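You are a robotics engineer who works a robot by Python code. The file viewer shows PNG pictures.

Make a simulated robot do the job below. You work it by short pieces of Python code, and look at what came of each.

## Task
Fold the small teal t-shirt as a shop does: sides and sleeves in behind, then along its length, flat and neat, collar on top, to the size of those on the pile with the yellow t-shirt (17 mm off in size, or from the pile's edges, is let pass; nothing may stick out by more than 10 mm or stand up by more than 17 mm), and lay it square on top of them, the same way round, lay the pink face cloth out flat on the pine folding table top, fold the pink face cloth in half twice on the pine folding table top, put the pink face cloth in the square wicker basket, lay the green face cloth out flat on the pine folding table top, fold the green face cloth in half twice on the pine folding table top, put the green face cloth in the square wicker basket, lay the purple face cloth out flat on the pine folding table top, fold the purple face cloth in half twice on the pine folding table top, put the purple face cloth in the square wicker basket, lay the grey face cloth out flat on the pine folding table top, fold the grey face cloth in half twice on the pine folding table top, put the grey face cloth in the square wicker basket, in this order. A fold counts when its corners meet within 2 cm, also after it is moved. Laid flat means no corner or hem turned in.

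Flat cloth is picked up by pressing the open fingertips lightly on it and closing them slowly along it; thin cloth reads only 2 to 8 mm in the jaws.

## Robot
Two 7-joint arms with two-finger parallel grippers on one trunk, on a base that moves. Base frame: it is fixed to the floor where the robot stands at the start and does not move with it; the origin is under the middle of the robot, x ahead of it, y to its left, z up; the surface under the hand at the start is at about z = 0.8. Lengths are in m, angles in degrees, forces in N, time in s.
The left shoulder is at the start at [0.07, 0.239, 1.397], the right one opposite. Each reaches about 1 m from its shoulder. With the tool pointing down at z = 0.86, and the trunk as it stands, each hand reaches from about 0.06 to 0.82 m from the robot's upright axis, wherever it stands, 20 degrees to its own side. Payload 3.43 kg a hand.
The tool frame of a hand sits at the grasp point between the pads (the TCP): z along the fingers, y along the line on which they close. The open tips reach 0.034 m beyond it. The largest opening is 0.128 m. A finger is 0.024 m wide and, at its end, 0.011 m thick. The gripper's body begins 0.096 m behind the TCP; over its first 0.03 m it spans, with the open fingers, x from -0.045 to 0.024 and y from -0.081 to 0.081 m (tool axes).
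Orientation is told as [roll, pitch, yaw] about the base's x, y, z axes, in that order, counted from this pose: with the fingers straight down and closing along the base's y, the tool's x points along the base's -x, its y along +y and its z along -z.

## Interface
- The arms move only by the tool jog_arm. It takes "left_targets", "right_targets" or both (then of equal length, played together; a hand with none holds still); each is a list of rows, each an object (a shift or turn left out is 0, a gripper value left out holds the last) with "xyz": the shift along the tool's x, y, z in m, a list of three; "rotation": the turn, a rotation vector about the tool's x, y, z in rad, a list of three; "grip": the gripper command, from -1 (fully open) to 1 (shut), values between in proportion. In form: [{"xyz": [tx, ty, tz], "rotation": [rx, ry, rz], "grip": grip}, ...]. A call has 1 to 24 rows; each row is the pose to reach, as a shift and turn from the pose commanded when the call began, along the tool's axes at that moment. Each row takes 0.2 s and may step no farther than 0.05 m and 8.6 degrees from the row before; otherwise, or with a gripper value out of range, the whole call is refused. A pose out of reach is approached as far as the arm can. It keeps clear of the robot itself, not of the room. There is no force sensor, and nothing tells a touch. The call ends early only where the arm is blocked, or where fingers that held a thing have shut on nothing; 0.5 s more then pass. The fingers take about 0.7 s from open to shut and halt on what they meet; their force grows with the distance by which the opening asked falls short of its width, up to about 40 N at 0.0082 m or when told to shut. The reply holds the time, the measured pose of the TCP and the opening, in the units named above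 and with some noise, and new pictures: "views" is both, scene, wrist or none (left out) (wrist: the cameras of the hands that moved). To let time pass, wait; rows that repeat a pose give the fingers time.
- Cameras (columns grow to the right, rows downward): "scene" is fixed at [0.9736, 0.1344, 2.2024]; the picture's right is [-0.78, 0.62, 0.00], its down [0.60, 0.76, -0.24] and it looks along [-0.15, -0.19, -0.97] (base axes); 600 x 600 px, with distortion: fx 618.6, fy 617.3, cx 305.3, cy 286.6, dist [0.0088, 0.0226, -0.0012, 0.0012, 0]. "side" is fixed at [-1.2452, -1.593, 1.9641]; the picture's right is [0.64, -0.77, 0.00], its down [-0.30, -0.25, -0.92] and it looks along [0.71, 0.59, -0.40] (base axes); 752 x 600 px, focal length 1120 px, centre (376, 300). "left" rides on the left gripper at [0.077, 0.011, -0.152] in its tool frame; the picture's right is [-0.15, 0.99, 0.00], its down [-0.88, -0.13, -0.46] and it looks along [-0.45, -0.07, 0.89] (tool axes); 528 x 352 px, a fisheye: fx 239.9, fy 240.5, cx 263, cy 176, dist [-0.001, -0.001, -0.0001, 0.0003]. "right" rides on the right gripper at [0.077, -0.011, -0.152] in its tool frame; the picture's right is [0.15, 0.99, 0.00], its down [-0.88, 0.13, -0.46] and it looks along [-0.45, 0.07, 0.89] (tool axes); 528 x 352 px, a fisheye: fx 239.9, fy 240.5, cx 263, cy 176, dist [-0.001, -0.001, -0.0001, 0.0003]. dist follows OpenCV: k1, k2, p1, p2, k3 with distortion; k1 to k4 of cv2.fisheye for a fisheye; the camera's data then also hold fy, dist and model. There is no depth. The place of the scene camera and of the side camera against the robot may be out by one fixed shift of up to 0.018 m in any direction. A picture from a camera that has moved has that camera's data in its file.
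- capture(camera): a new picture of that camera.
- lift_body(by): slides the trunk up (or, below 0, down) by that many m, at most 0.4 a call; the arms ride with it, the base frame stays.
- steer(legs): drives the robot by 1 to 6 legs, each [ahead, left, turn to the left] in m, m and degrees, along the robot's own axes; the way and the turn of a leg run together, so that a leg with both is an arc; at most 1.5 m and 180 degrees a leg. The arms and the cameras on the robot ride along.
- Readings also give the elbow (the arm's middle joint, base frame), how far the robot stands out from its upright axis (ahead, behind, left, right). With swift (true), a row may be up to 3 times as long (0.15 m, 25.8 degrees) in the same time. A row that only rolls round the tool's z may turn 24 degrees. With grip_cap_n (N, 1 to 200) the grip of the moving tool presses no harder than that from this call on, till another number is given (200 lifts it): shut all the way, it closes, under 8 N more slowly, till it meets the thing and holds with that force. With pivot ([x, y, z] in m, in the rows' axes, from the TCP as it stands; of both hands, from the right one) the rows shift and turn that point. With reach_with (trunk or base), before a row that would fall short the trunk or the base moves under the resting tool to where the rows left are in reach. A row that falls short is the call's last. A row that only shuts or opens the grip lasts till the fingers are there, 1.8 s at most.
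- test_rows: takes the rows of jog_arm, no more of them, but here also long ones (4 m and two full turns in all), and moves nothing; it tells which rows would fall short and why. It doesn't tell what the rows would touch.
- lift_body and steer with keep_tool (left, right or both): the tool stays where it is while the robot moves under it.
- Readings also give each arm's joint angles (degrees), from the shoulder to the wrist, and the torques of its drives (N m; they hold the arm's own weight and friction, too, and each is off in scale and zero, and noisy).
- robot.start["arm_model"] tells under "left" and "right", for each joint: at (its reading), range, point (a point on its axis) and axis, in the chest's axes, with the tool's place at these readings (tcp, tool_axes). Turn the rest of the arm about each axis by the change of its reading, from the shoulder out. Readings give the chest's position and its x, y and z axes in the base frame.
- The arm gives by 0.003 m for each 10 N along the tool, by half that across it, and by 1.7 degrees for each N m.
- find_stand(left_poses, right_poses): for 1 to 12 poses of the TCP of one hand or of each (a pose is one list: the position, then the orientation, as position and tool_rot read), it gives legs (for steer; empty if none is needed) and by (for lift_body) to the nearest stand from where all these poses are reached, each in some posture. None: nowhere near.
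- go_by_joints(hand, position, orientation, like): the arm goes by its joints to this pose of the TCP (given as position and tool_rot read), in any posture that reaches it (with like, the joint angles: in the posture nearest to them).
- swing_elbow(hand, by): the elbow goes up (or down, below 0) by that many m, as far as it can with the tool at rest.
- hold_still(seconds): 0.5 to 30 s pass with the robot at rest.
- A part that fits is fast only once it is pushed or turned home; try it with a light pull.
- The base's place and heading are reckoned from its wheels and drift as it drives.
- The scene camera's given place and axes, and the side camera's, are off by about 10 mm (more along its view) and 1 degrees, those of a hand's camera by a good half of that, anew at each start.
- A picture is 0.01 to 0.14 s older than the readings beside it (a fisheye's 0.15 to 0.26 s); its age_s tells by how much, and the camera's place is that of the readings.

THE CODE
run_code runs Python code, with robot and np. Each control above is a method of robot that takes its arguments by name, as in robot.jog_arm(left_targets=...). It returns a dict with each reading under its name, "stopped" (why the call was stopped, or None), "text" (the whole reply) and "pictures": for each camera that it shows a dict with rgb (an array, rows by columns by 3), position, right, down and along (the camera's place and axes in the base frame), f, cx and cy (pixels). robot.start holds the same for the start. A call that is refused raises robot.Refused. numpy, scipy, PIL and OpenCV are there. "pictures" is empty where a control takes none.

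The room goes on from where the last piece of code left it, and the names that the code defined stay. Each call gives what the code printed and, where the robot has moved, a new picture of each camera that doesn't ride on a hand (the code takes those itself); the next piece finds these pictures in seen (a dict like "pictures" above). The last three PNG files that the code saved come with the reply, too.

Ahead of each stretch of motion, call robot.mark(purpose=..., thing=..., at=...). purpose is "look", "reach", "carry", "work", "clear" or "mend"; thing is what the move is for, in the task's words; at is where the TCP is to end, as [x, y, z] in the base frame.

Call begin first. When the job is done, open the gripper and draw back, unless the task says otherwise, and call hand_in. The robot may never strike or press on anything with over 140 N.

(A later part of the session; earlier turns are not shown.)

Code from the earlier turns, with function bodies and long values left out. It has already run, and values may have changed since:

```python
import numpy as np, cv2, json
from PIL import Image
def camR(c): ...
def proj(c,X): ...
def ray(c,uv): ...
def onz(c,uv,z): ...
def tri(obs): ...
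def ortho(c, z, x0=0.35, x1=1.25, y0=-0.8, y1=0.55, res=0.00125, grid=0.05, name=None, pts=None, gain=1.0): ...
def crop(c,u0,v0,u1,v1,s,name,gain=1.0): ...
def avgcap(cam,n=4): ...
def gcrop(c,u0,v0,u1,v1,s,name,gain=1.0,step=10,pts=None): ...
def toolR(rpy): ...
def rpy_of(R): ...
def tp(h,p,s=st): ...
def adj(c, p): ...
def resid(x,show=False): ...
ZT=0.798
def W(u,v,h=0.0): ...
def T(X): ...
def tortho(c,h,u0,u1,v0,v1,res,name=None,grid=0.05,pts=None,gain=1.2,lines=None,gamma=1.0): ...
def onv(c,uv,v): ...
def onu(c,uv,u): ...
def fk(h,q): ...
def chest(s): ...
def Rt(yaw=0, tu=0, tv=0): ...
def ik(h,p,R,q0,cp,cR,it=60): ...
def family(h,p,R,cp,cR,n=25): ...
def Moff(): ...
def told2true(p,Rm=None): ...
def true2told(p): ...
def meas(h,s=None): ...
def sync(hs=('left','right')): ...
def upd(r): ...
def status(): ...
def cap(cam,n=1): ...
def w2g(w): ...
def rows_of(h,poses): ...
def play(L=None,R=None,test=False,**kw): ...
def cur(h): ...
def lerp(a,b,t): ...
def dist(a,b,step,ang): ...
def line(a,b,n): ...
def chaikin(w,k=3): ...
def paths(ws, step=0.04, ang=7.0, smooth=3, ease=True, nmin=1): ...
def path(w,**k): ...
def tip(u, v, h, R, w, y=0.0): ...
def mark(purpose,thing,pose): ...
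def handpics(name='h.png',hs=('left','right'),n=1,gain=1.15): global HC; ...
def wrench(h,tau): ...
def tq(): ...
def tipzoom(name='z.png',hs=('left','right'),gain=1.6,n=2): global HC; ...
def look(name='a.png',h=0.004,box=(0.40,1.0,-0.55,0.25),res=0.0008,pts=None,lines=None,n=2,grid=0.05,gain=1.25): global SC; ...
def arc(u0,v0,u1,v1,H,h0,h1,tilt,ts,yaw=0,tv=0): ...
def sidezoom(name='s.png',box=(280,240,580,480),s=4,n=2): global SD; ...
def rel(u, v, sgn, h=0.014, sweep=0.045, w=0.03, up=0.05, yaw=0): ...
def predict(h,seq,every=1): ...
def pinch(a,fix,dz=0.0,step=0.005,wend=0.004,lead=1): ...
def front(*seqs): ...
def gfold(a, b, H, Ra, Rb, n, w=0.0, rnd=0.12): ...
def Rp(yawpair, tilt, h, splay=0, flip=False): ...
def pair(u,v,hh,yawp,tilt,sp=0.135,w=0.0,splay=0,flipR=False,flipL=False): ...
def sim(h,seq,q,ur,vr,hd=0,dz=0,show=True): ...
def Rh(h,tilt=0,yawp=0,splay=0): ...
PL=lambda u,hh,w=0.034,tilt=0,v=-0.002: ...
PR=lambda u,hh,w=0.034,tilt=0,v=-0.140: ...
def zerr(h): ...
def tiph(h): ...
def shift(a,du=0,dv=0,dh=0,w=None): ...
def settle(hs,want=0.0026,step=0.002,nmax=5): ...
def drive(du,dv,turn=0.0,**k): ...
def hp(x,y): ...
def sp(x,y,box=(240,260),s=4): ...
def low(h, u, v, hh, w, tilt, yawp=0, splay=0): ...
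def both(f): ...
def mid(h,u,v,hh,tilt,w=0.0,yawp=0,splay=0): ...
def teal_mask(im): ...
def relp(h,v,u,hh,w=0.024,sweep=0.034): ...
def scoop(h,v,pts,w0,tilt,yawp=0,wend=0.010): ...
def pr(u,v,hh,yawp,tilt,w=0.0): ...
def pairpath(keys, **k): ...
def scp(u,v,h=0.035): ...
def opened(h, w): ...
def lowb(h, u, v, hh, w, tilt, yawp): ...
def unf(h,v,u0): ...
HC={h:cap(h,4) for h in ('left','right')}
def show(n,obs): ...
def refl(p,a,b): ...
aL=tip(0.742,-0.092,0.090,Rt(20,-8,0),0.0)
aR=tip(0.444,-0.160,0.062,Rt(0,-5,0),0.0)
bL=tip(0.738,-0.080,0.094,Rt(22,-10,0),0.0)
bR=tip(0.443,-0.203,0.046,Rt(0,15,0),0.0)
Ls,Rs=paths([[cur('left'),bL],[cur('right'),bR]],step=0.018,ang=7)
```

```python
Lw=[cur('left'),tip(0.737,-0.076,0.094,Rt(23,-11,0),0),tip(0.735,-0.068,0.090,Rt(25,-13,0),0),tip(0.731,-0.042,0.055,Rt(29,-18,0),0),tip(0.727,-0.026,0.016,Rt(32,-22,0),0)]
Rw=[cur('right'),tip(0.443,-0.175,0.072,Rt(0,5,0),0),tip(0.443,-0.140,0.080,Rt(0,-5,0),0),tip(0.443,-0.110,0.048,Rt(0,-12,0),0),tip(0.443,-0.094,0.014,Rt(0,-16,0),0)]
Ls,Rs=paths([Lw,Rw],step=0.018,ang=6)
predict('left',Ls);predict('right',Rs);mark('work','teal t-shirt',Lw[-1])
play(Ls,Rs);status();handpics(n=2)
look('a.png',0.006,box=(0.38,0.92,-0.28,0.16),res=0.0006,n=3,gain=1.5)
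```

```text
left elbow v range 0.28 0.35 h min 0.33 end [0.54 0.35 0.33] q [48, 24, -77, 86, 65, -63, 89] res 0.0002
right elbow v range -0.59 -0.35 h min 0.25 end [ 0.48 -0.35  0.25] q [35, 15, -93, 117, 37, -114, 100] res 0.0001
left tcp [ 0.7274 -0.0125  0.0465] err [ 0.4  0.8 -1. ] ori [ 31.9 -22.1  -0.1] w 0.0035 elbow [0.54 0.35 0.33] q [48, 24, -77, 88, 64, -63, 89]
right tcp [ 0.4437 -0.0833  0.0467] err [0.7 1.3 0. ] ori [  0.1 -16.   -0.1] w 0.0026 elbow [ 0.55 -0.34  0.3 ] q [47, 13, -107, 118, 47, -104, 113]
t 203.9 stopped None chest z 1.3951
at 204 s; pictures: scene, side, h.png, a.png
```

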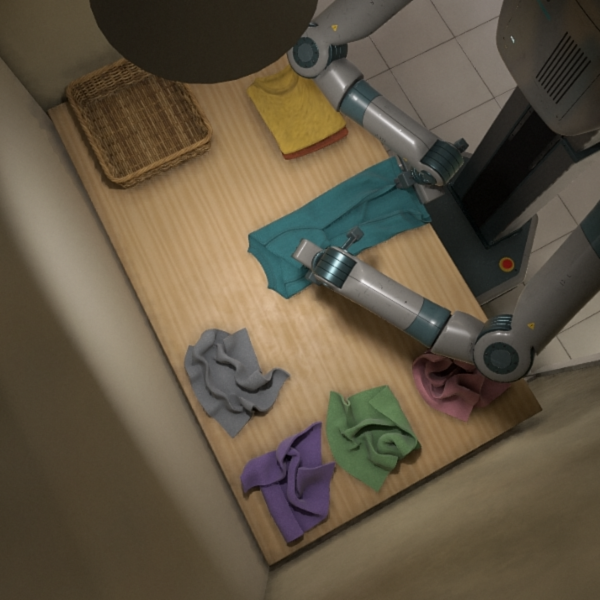

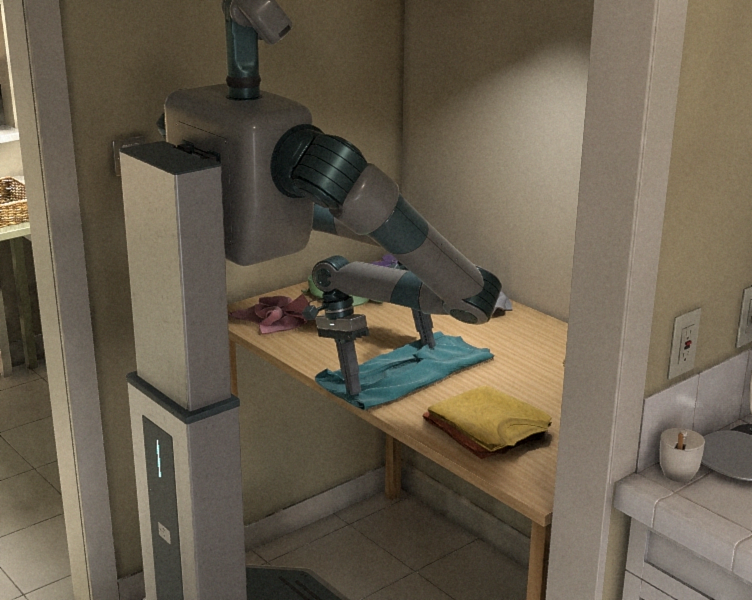

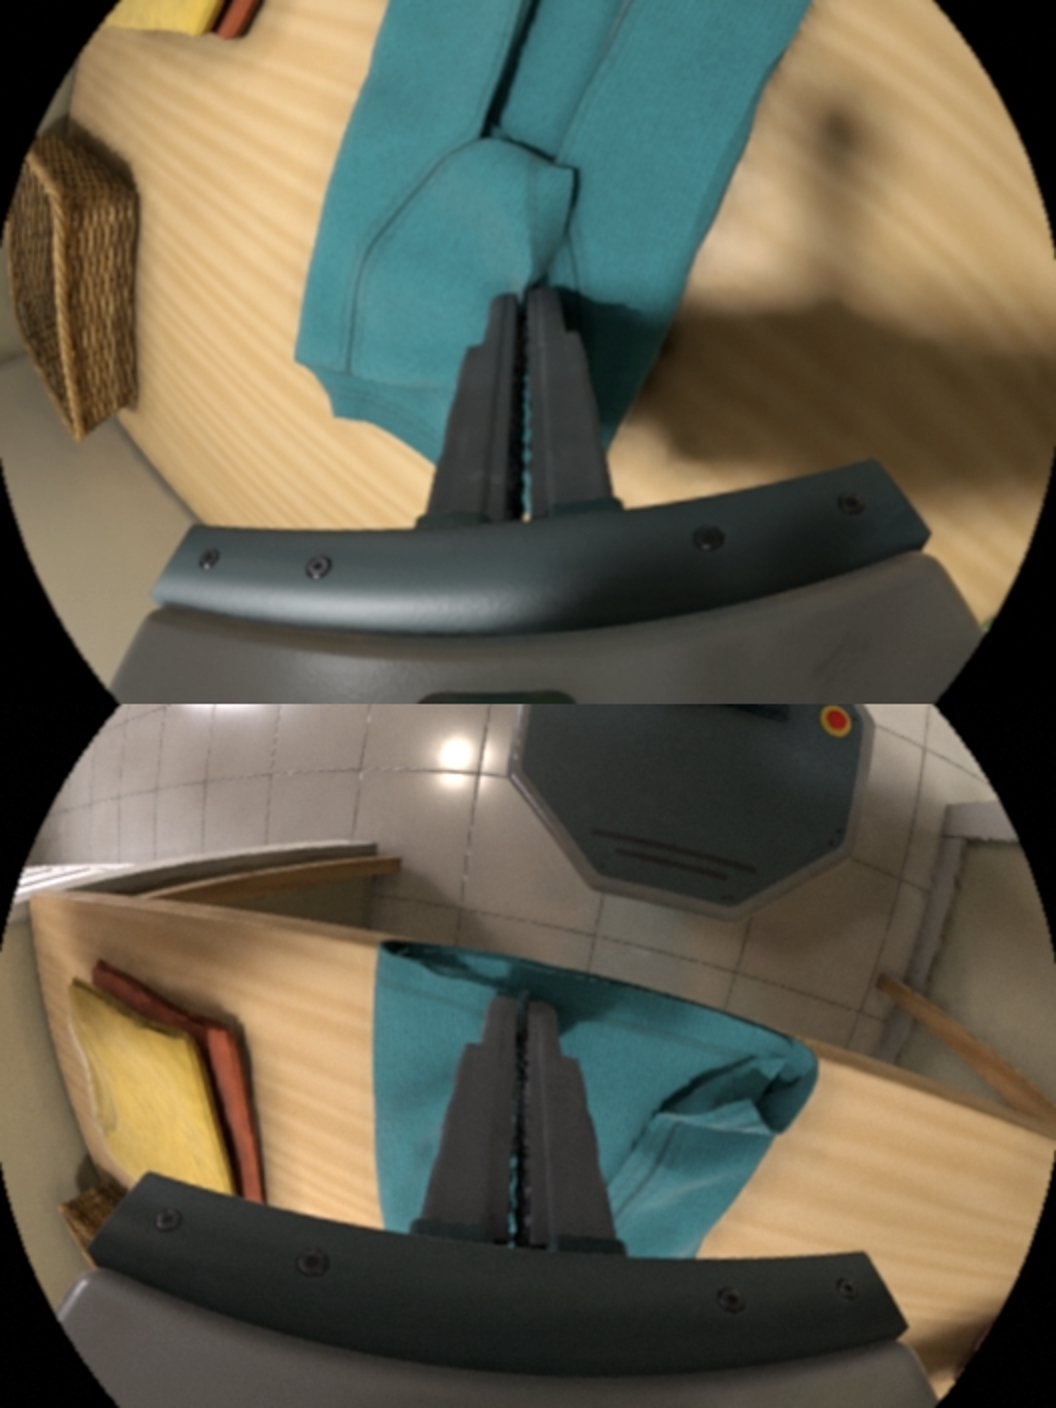

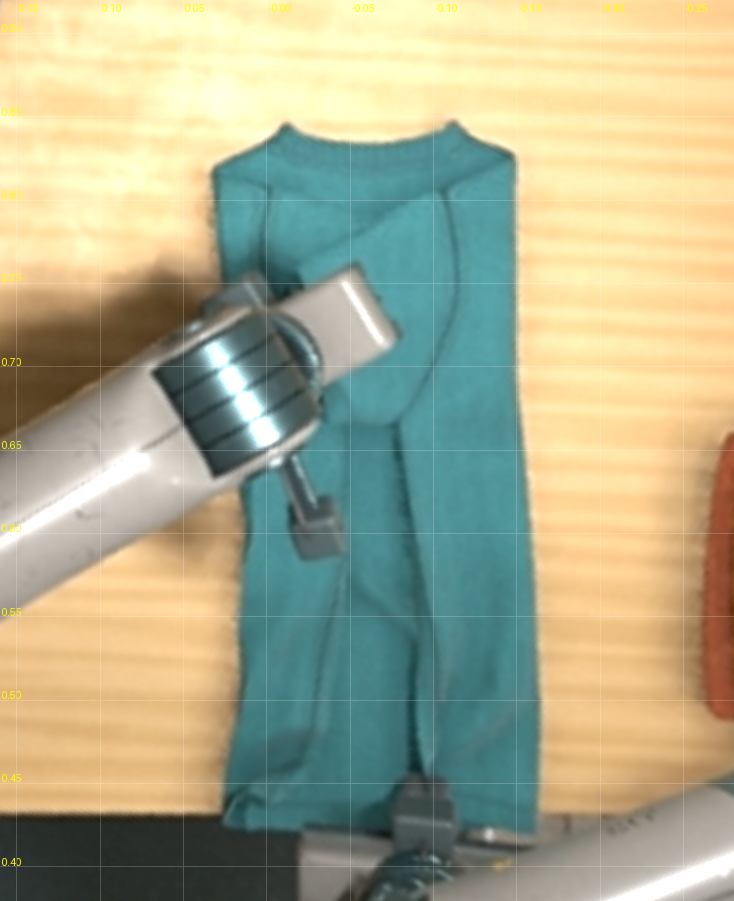

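```python
Lw=[cur('left'),tip(0.726,-0.026,0.046,Rt(32,-20,0),0),tip(0.723,-0.014,0.015,Rt(32,-15,0),0)]
Rw=[cur('right'),tip(0.443,-0.094,0.034,Rt(0,-14,0),0),tip(0.442,-0.086,0.011,Rt(0,-10,0),0)]
Ls,Rs=paths([Lw,Rw],step=0.014,ang=6,smooth=1)
mark('work','teal t-shirt',Lw[-1]);play(Ls,Rs)
def letgo(h,u,v,hh,yaw,sgn,w=0.022,sweep=0.03,t0=-6,t1=8):
    d=sgn*np.array([-np.sin(np.radians(yaw)),np.cos(np.radians(yaw))])
    P=lambda s,z,t:tip(u+d[0]*s,v+d[1]*s,z,Rt(yaw,sgn*t,0),w,y=-sgn*w/2)
    a=P(-0.002,hh+0.002,t0);b=P(0.004,hh+0.001,t1);c=P(sweep,hh,t1);e=P(sweep+0.008,hh+0.03,t1)
    return line(cur(h),a,2)+line(a,b,2)+line(b,c,2)+line(c,e,1)
Ls=letgo('left',0.723,-0.014,0.014,32,1,sweep=0.026);Rs=letgo('right',0.442,-0.086,0.0095,0,1,sweep=0.026)
gl=tip(0.449,0.004,0.062,Rt(-52,0,0),0.04);gr=tip(0.455,-0.235,0.06,Rh('right',0),0.026)
A,B=paths([[Ls[-1],tip(0.60,0.03,0.075,Rt(-10,0,0),0.03),gl],[Rs[-1],tip(0.445,-0.15,0.07,Rt(40,0,0),0.026),gr]],step=0.04,ang=8)
predict('left',Ls+A);predict('right',Rs+B)
mark('clear','teal t-shirt',Ls[-1]);play(Ls,Rs)
mark('reach','teal t-shirt',gl);play(A,B);status();handpics(n=2)
look('a.png',0.006,box=(0.38,0.92,-0.28,0.16),res=0.0006,n=3,gain=1.5);sidezoom()
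```

```text
left elbow v range 0.27 0.36 h min 0.34 end [0.58 0.32 0.36] q [57, 19, -110, 129, 47, -89, 64] res 0.0002
right elbow v range -0.5 -0.36 h min 0.32 end [ 0.59 -0.5   0.49] q [77, 34, -139, 138, 36, -65, 31] res 0.0002
left tcp [0.4497 0.0043 0.0958] err [ 0.7  0.3 -0.2] ori [-51.7   0.   -0.2] w 0.0403 elbow [0.58 0.31 0.36] q [57, 19, -110, 130, 46, -89, 66]
right tcp [ 0.4559 -0.2343  0.0937] err [ 0.9  0.7 -0.3] ori [89.8  0.1 -0. ] w 0.0244 elbow [ 0.55 -0.53  0.45] q [68, 41, -127, 139, 38, -74, 22]
t 211.1 stopped None chest z 1.395
at 211 s; pictures: scene, side, h.png, a.png, s.png
```

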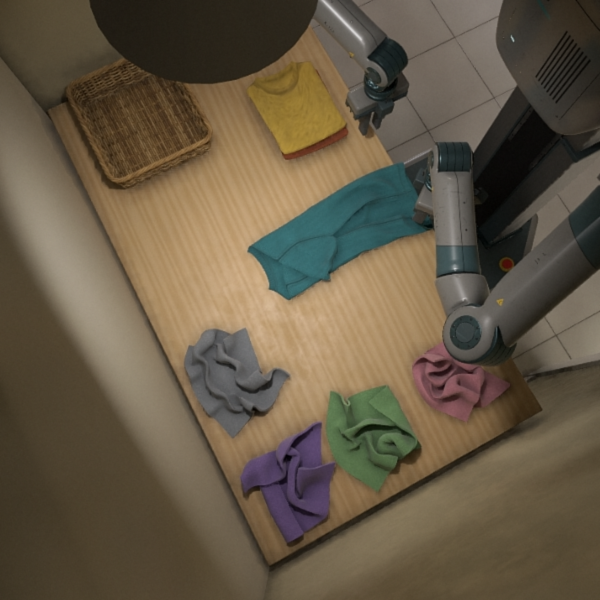

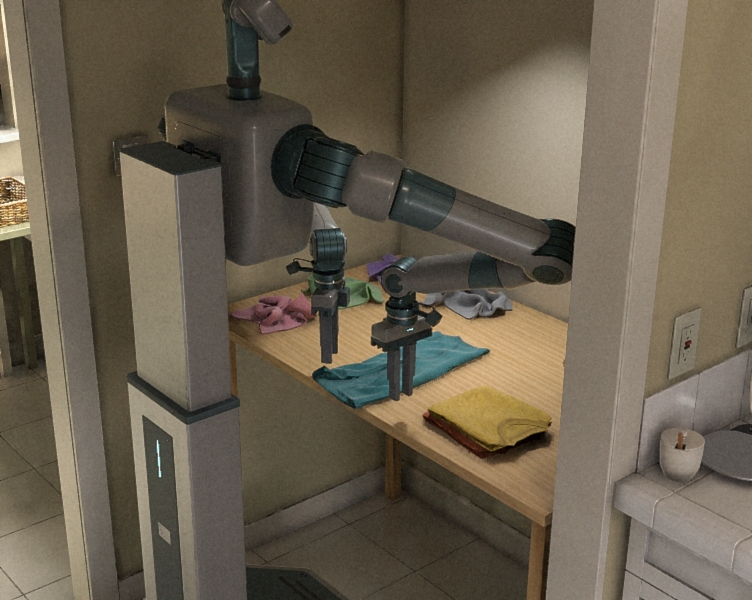

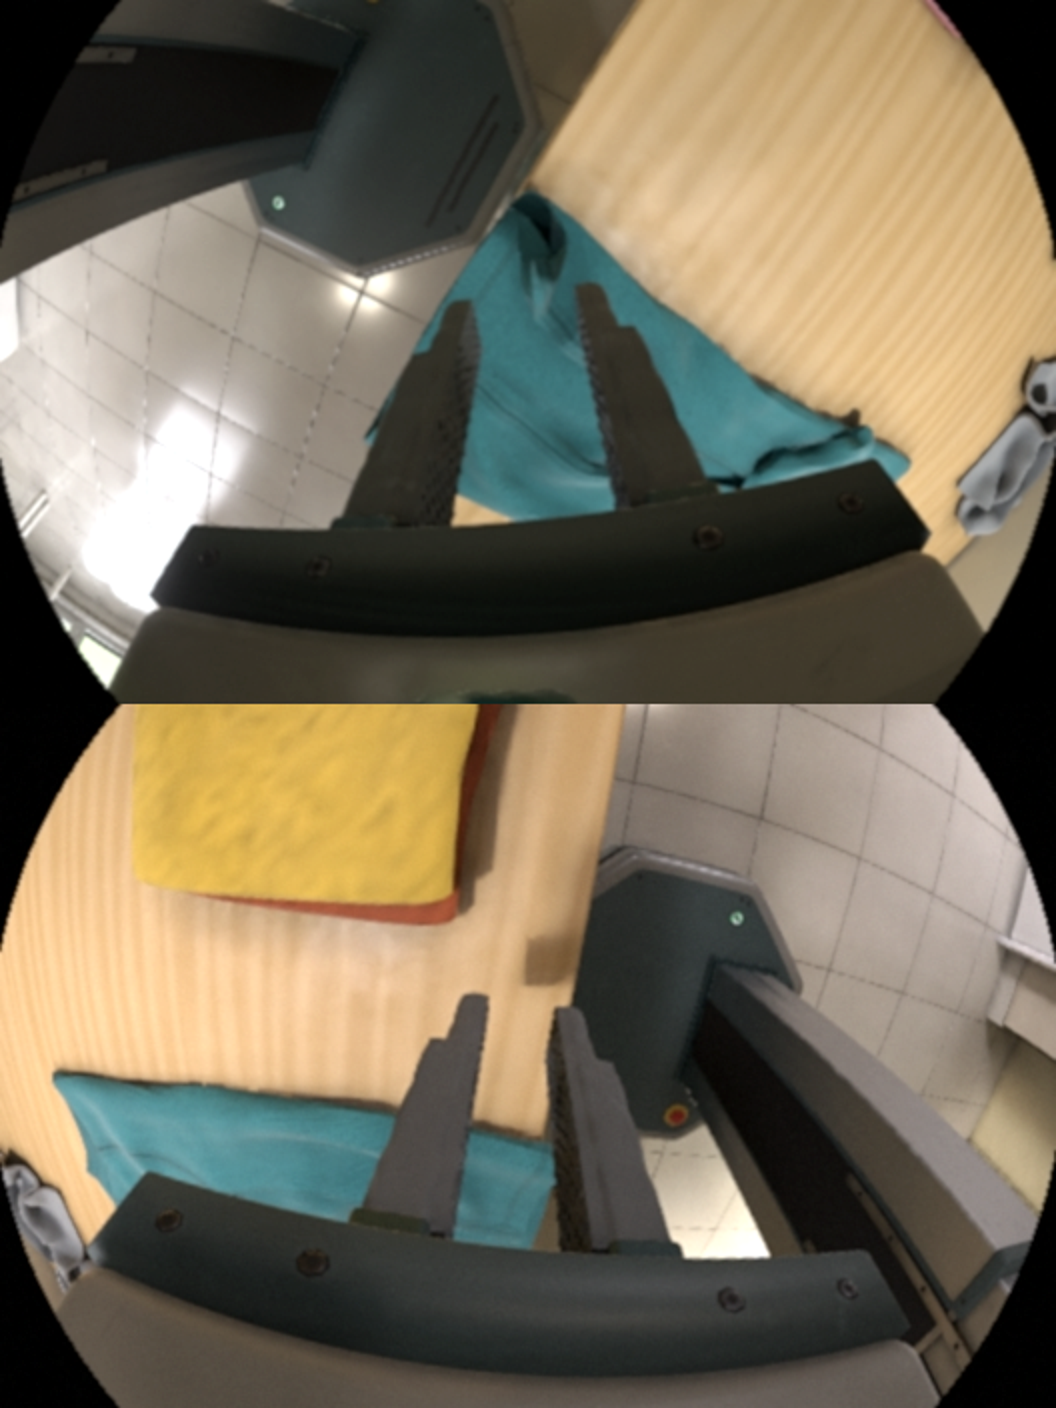

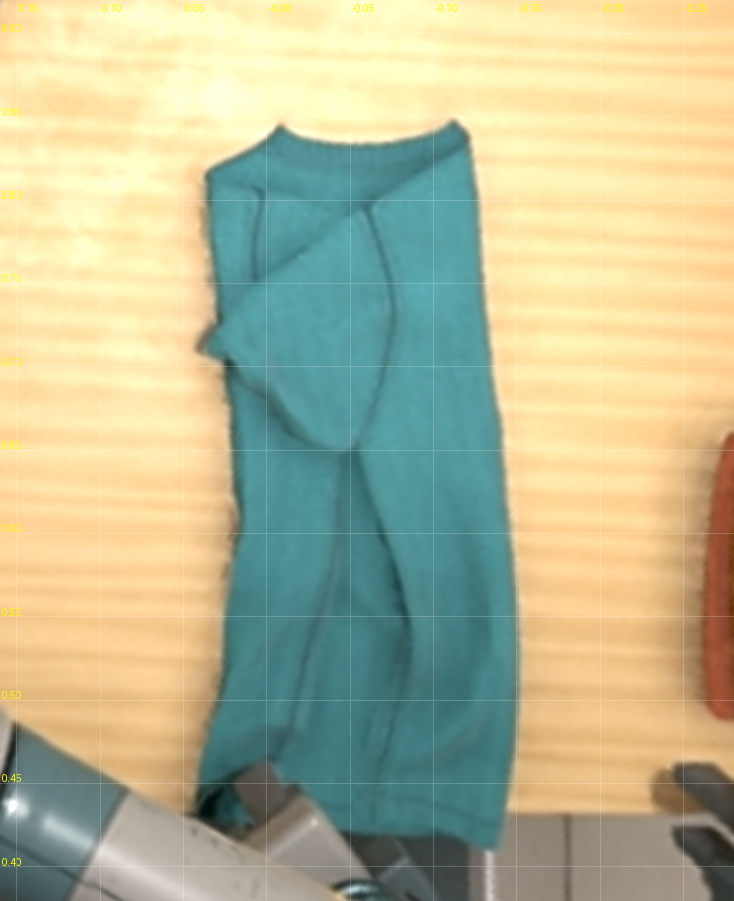

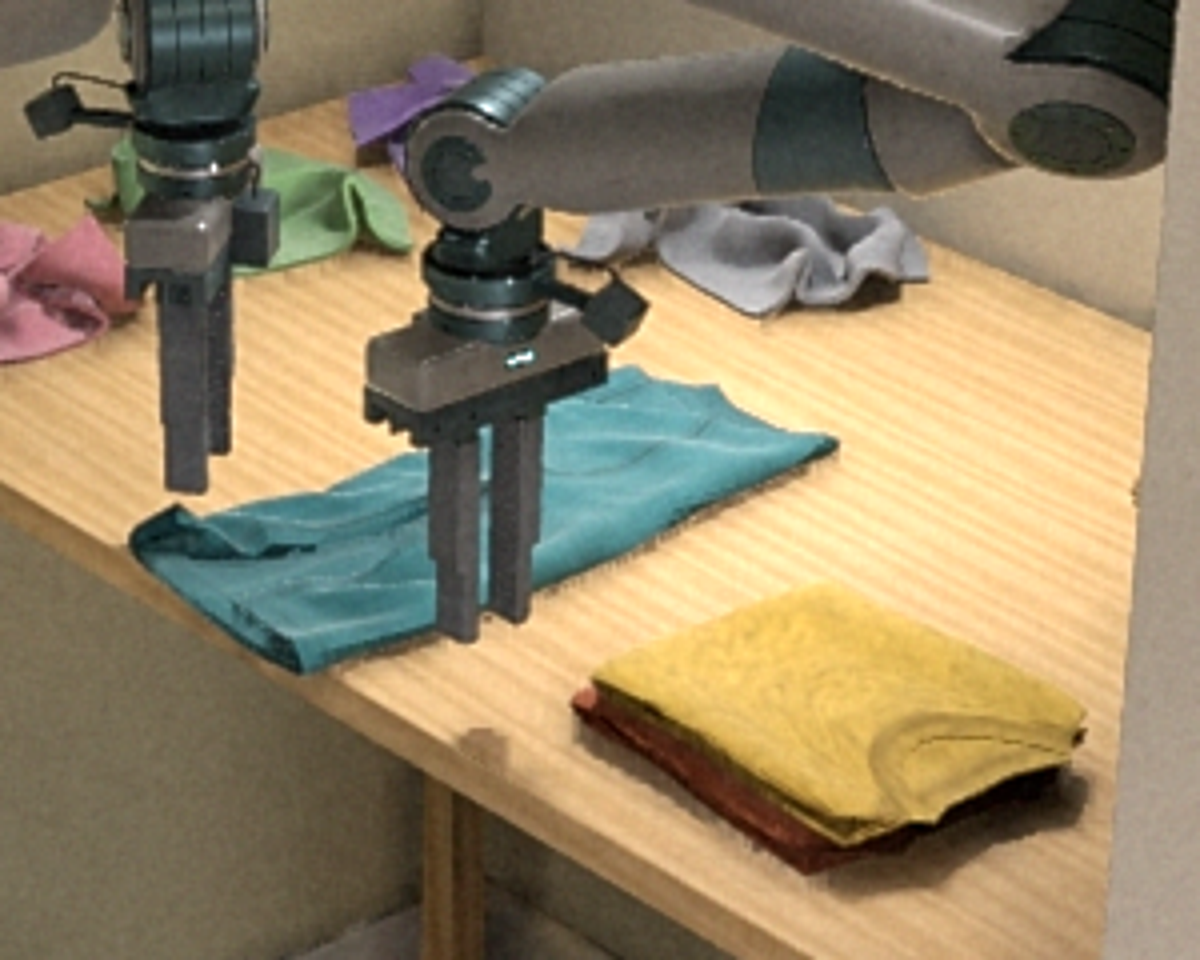

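```python
HC={h:cap(h,4) for h in ('left','right')};SD=cap('side',5);SC=cap('scene',6)
gcrop(HC['left'],235,85,325,185,9,'l.png',1.9,10)
A_=np.clip(HC['left']['rgb'][185:260,350:470]*1.5,0,255).astype(np.uint8)
gcrop(HC['left'],350,185,470,260,9,'l2.png',1.5,10)
tortho(SC,0.012,0.62,0.87,-0.16,0.08,0.00025,'b.png',grid=0.02,gain=1.5)
gcrop(SD,305,355,375,420,12,'s.png',1.6,10)
im=Image.new('RGB',(810+840,900));im.paste(Image.open('l.png'),(0,0));im.paste(Image.open('s.png'),(810,0));im.save('c.png')
Image.open('l2.png').save('l2.png');Image.open('b.png').save('b.png')
```

```text
at 211 s; pictures: c.png, l2.png, b.png
```

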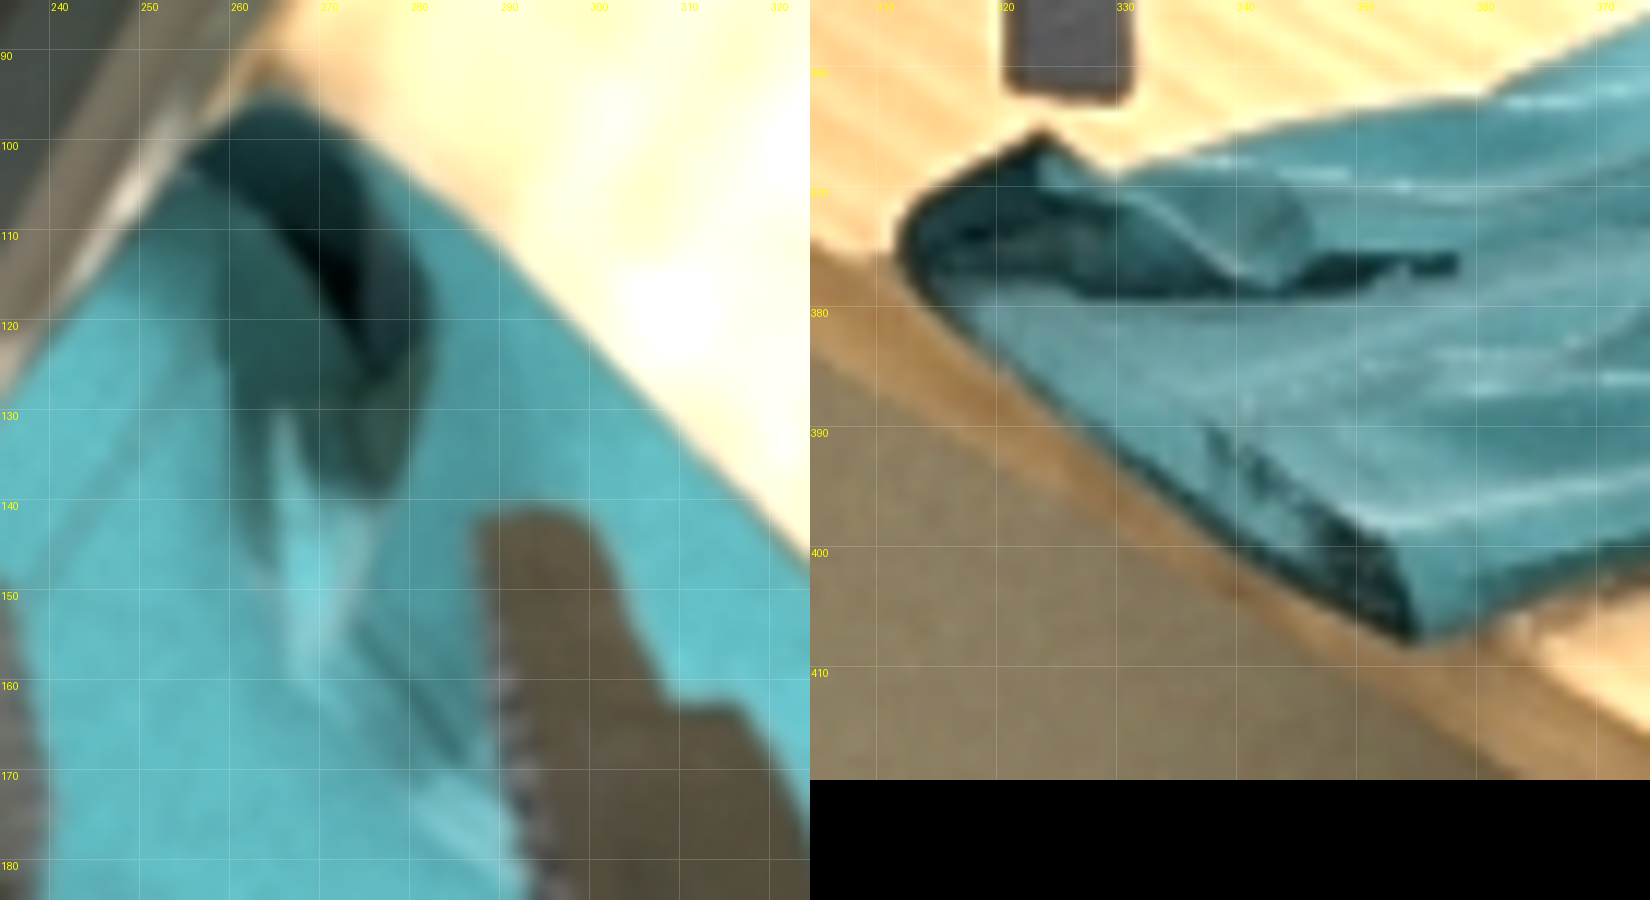

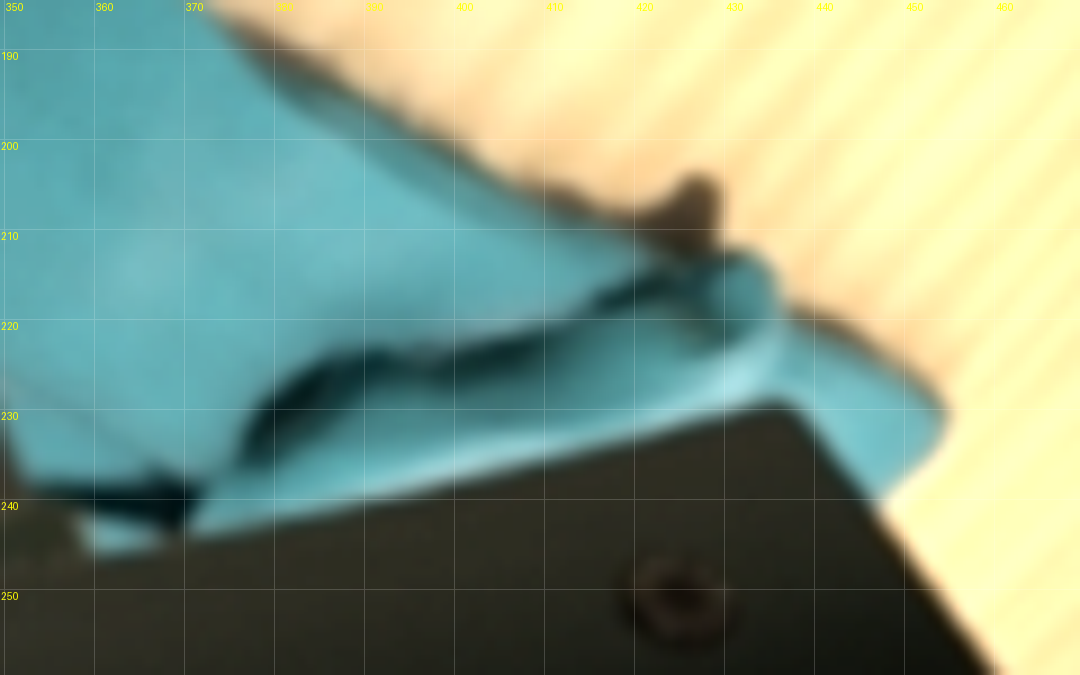

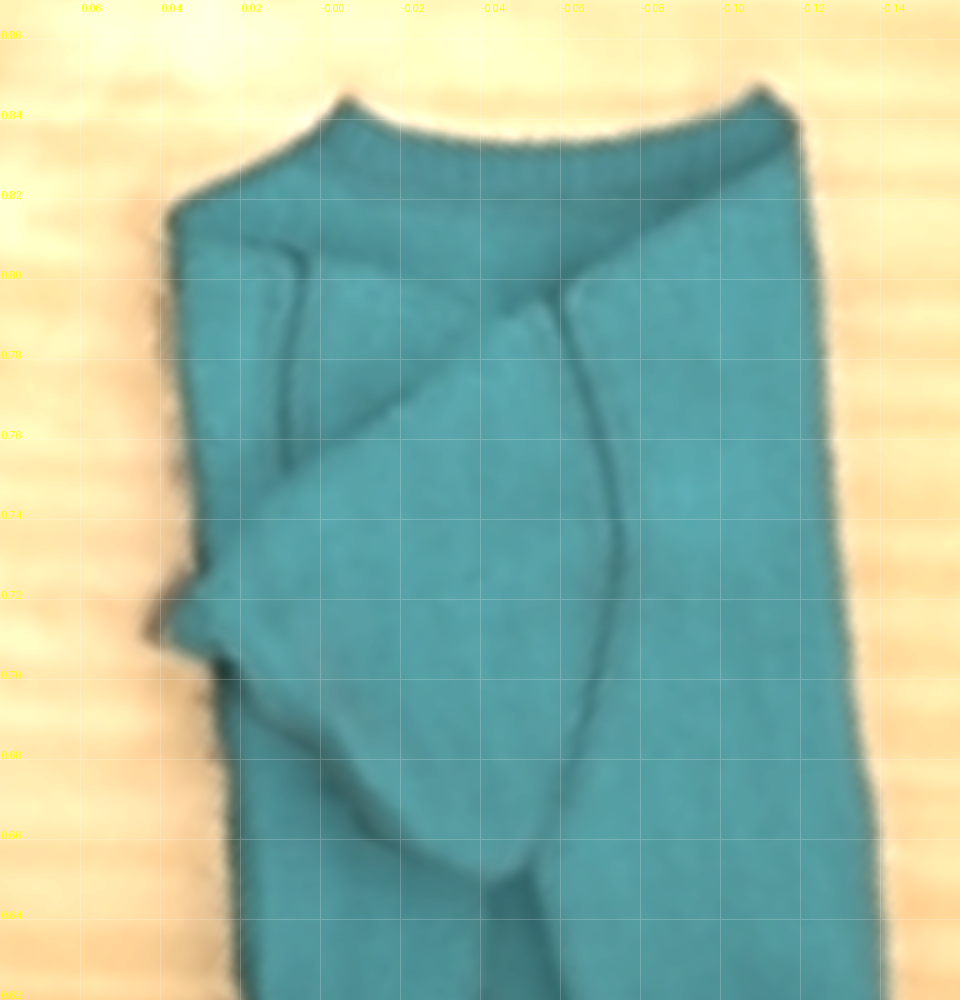

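```python
L3=HC['left']
show('apex a',[(L3,(277,140)),(SD,(324,365))])
show('apex b',[(L3,(282,122)),(SD,(324,365))])
show('apex c',[(L3,(265,130)),(SD,(324,370))])
show('base',[(L3,(268,158)),(SD,(343,378))])
show('fold',[(L3,(265,95)),(SD,(312,375))])
show('cuff tip',[(L3,(432,213)),(SC,scp(0.711,0.040,0.012))])
show('cuff bulge',[(L3,(405,234)),(SC,scp(0.687,-0.003,0.012))])
show('cuff bulge2',[(L3,(430,228)),(SC,scp(0.714,0.026,0.012))])
show('cuff low',[(L3,(372,241)),(SC,scp(0.650,-0.043,0.012))])
show('left shoulder',[(L3,(454,230)),(SC,scp(0.816,0.038,0.012))])
for px in [(277,140),(282,122),(265,130),(268,158),(265,95),(255,101),(283,173)]: print(px,[T(onz(L3,px,ZT+h)[0])[:2].round(3).tolist() for h in (0.006,0.015,0.025,0.035)])
```

```text
apex a [0.4528 0.0188 0.0373] [0.0048 0.0048]
apex b [0.4549 0.0309 0.0297] [0.0011 0.0011]
apex c [0.4449 0.0162 0.0262] [0. 0.]
base [ 0.4696 -0.0158  0.0085] [0.0042 0.0042]
fold [0.43   0.0425 0.0079] [0.0002 0.0002]
cuff tip [0.7115 0.0388 0.0151] [0.0017 0.0017]
cuff bulge [ 0.6881 -0.0051  0.0213] [0.0041 0.0041]
cuff bulge2 [0.7161 0.0244 0.0273] [0.0045 0.0045]
cuff low [ 0.6508 -0.0428  0.0172] [0.0011 0.0011]
left shoulder [0.8153 0.0364 0.0038] [0.0001 0.0001]
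(277, 140) [[0.464, 0.008], [0.462, 0.01], [0.46, 0.013], [0.458, 0.016]]
(282, 122) [[0.459, 0.027], [0.457, 0.029], [0.455, 0.031], [0.453, 0.032]]
(265, 130) [[0.448, 0.011], [0.447, 0.013], [0.445, 0.016], [0.443, 0.018]]
(268, 158) [[0.466, -0.014], [0.464, -0.011], [0.462, -0.007], [0.46, -0.004]]
(265, 95) [[0.43, 0.042], [0.429, 0.043], [0.428, 0.045], [0.428, 0.046]]
(255, 101) [[0.424, 0.032], [0.424, 0.034], [0.423, 0.035], [0.423, 0.037]]
(283, 173) [[0.49, -0.022], [0.487, -0.018], [0.483, -0.014], [0.48, -0.01]]
at 211 s; pictures: none, as the robot has not moved
```

```python
M=(0.716,0.024);print(refl(refl(M,(0.838,-0.120),(0.65,-0.139)),(0.83,-0.141),(0.60,-0.151)).round(3))
gl=tip(0.454,0.017,0.017,Rt(-62,0,0),0.036);gr=tip(0.716,0.023,0.0165,Rh('right',3),0.044)
Rs=path([cur('right'),tip(0.66,-0.13,0.075,Rh('right',3),0.04),shift(gr,dh=0.05),shift(gr,dh=0.028)],step=0.04)
predict('right',Rs);r=play(None,Rs+[gr],test=True)
mark('mend','teal t-shirt',gr)
Ls=line(cur('left'),shift(gl,dh=0.028),4);Ls,Rs=front(Ls,Rs);play(Ls,Rs);status();handpics(n=2)
```

```text
[ 0.735 -0.004]
right elbow v range -0.53 -0.28 h min 0.46 end [ 0.65 -0.28  0.46] q [74, 4, -113, 83, 72, -65, -3] res 0.0
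test 12 rows: every row is in reach
left tcp [0.455  0.0172 0.0779] err [ 1.   0.2 -1.1] ori [-62.   -0.1  -0. ] w 0.0374 elbow [0.58 0.32 0.37] q [58, 20, -114, 128, 45, -85, 55]
right tcp [0.7155 0.0244 0.0782] err [ 1.3  1.4 -0.3] ori [89.9 -0.1 -3.2] w 0.0444 elbow [ 0.65 -0.28  0.46] q [74, 4, -112, 84, 71, -66, -2]
t 214.7 stopped None chest z 1.3947
at 215 s; pictures: scene, side, h.png
```

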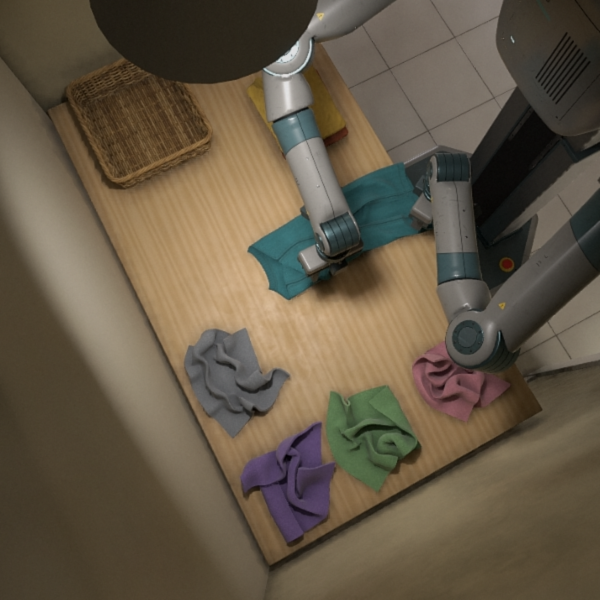

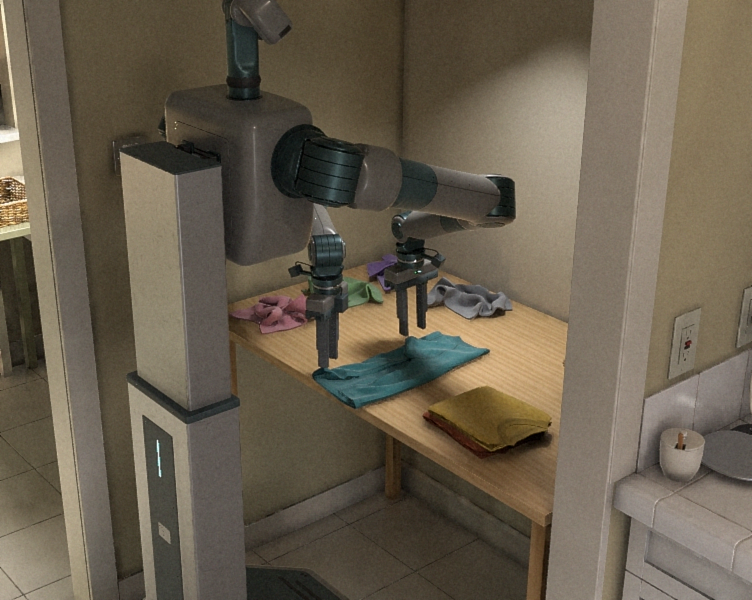

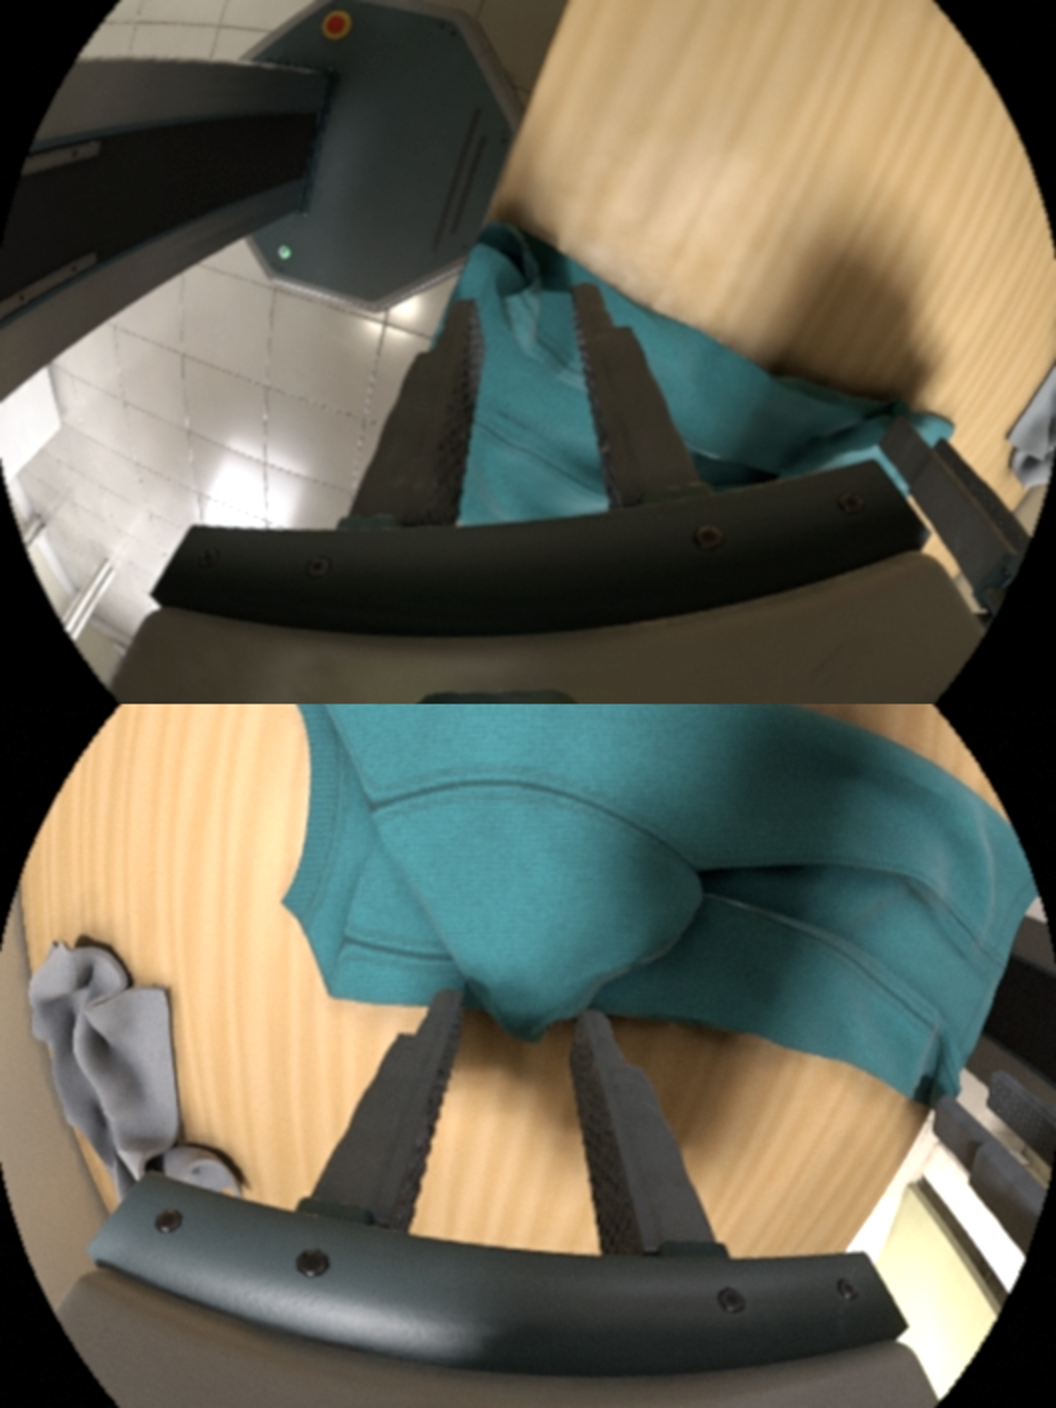

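```python
gr=tip(0.714,0.023,0.016,Rh('right',3),0.044)
Ls=line(cur('left'),gl,2)+pinch(gl,0,step=0.008);Rs=line(cur('right'),gr,2)+pinch(gr,0,step=0.009)
play(Ls,Rs);status();handpics(n=2);sidezoom()
```

```text
left tcp [0.4547 0.0174 0.0496] err [ 0.7  0.4 -1.4] ori [-62.1  -0.1   0.2] w 0.0029 elbow [0.57 0.33 0.36] q [56, 20, -115, 125, 42, -82, 53]
right tcp [0.7135 0.0242 0.0498] err [ 1.3  1.2 -0.2] ori [89.8 -0.3 -3. ] w 0.0038 elbow [ 0.64 -0.27  0.44] q [71, 4, -113, 81, 69, -64, -3]
t 227.2 stopped None chest z 1.3948
at 227 s; pictures: scene, side, h.png, s.png
```

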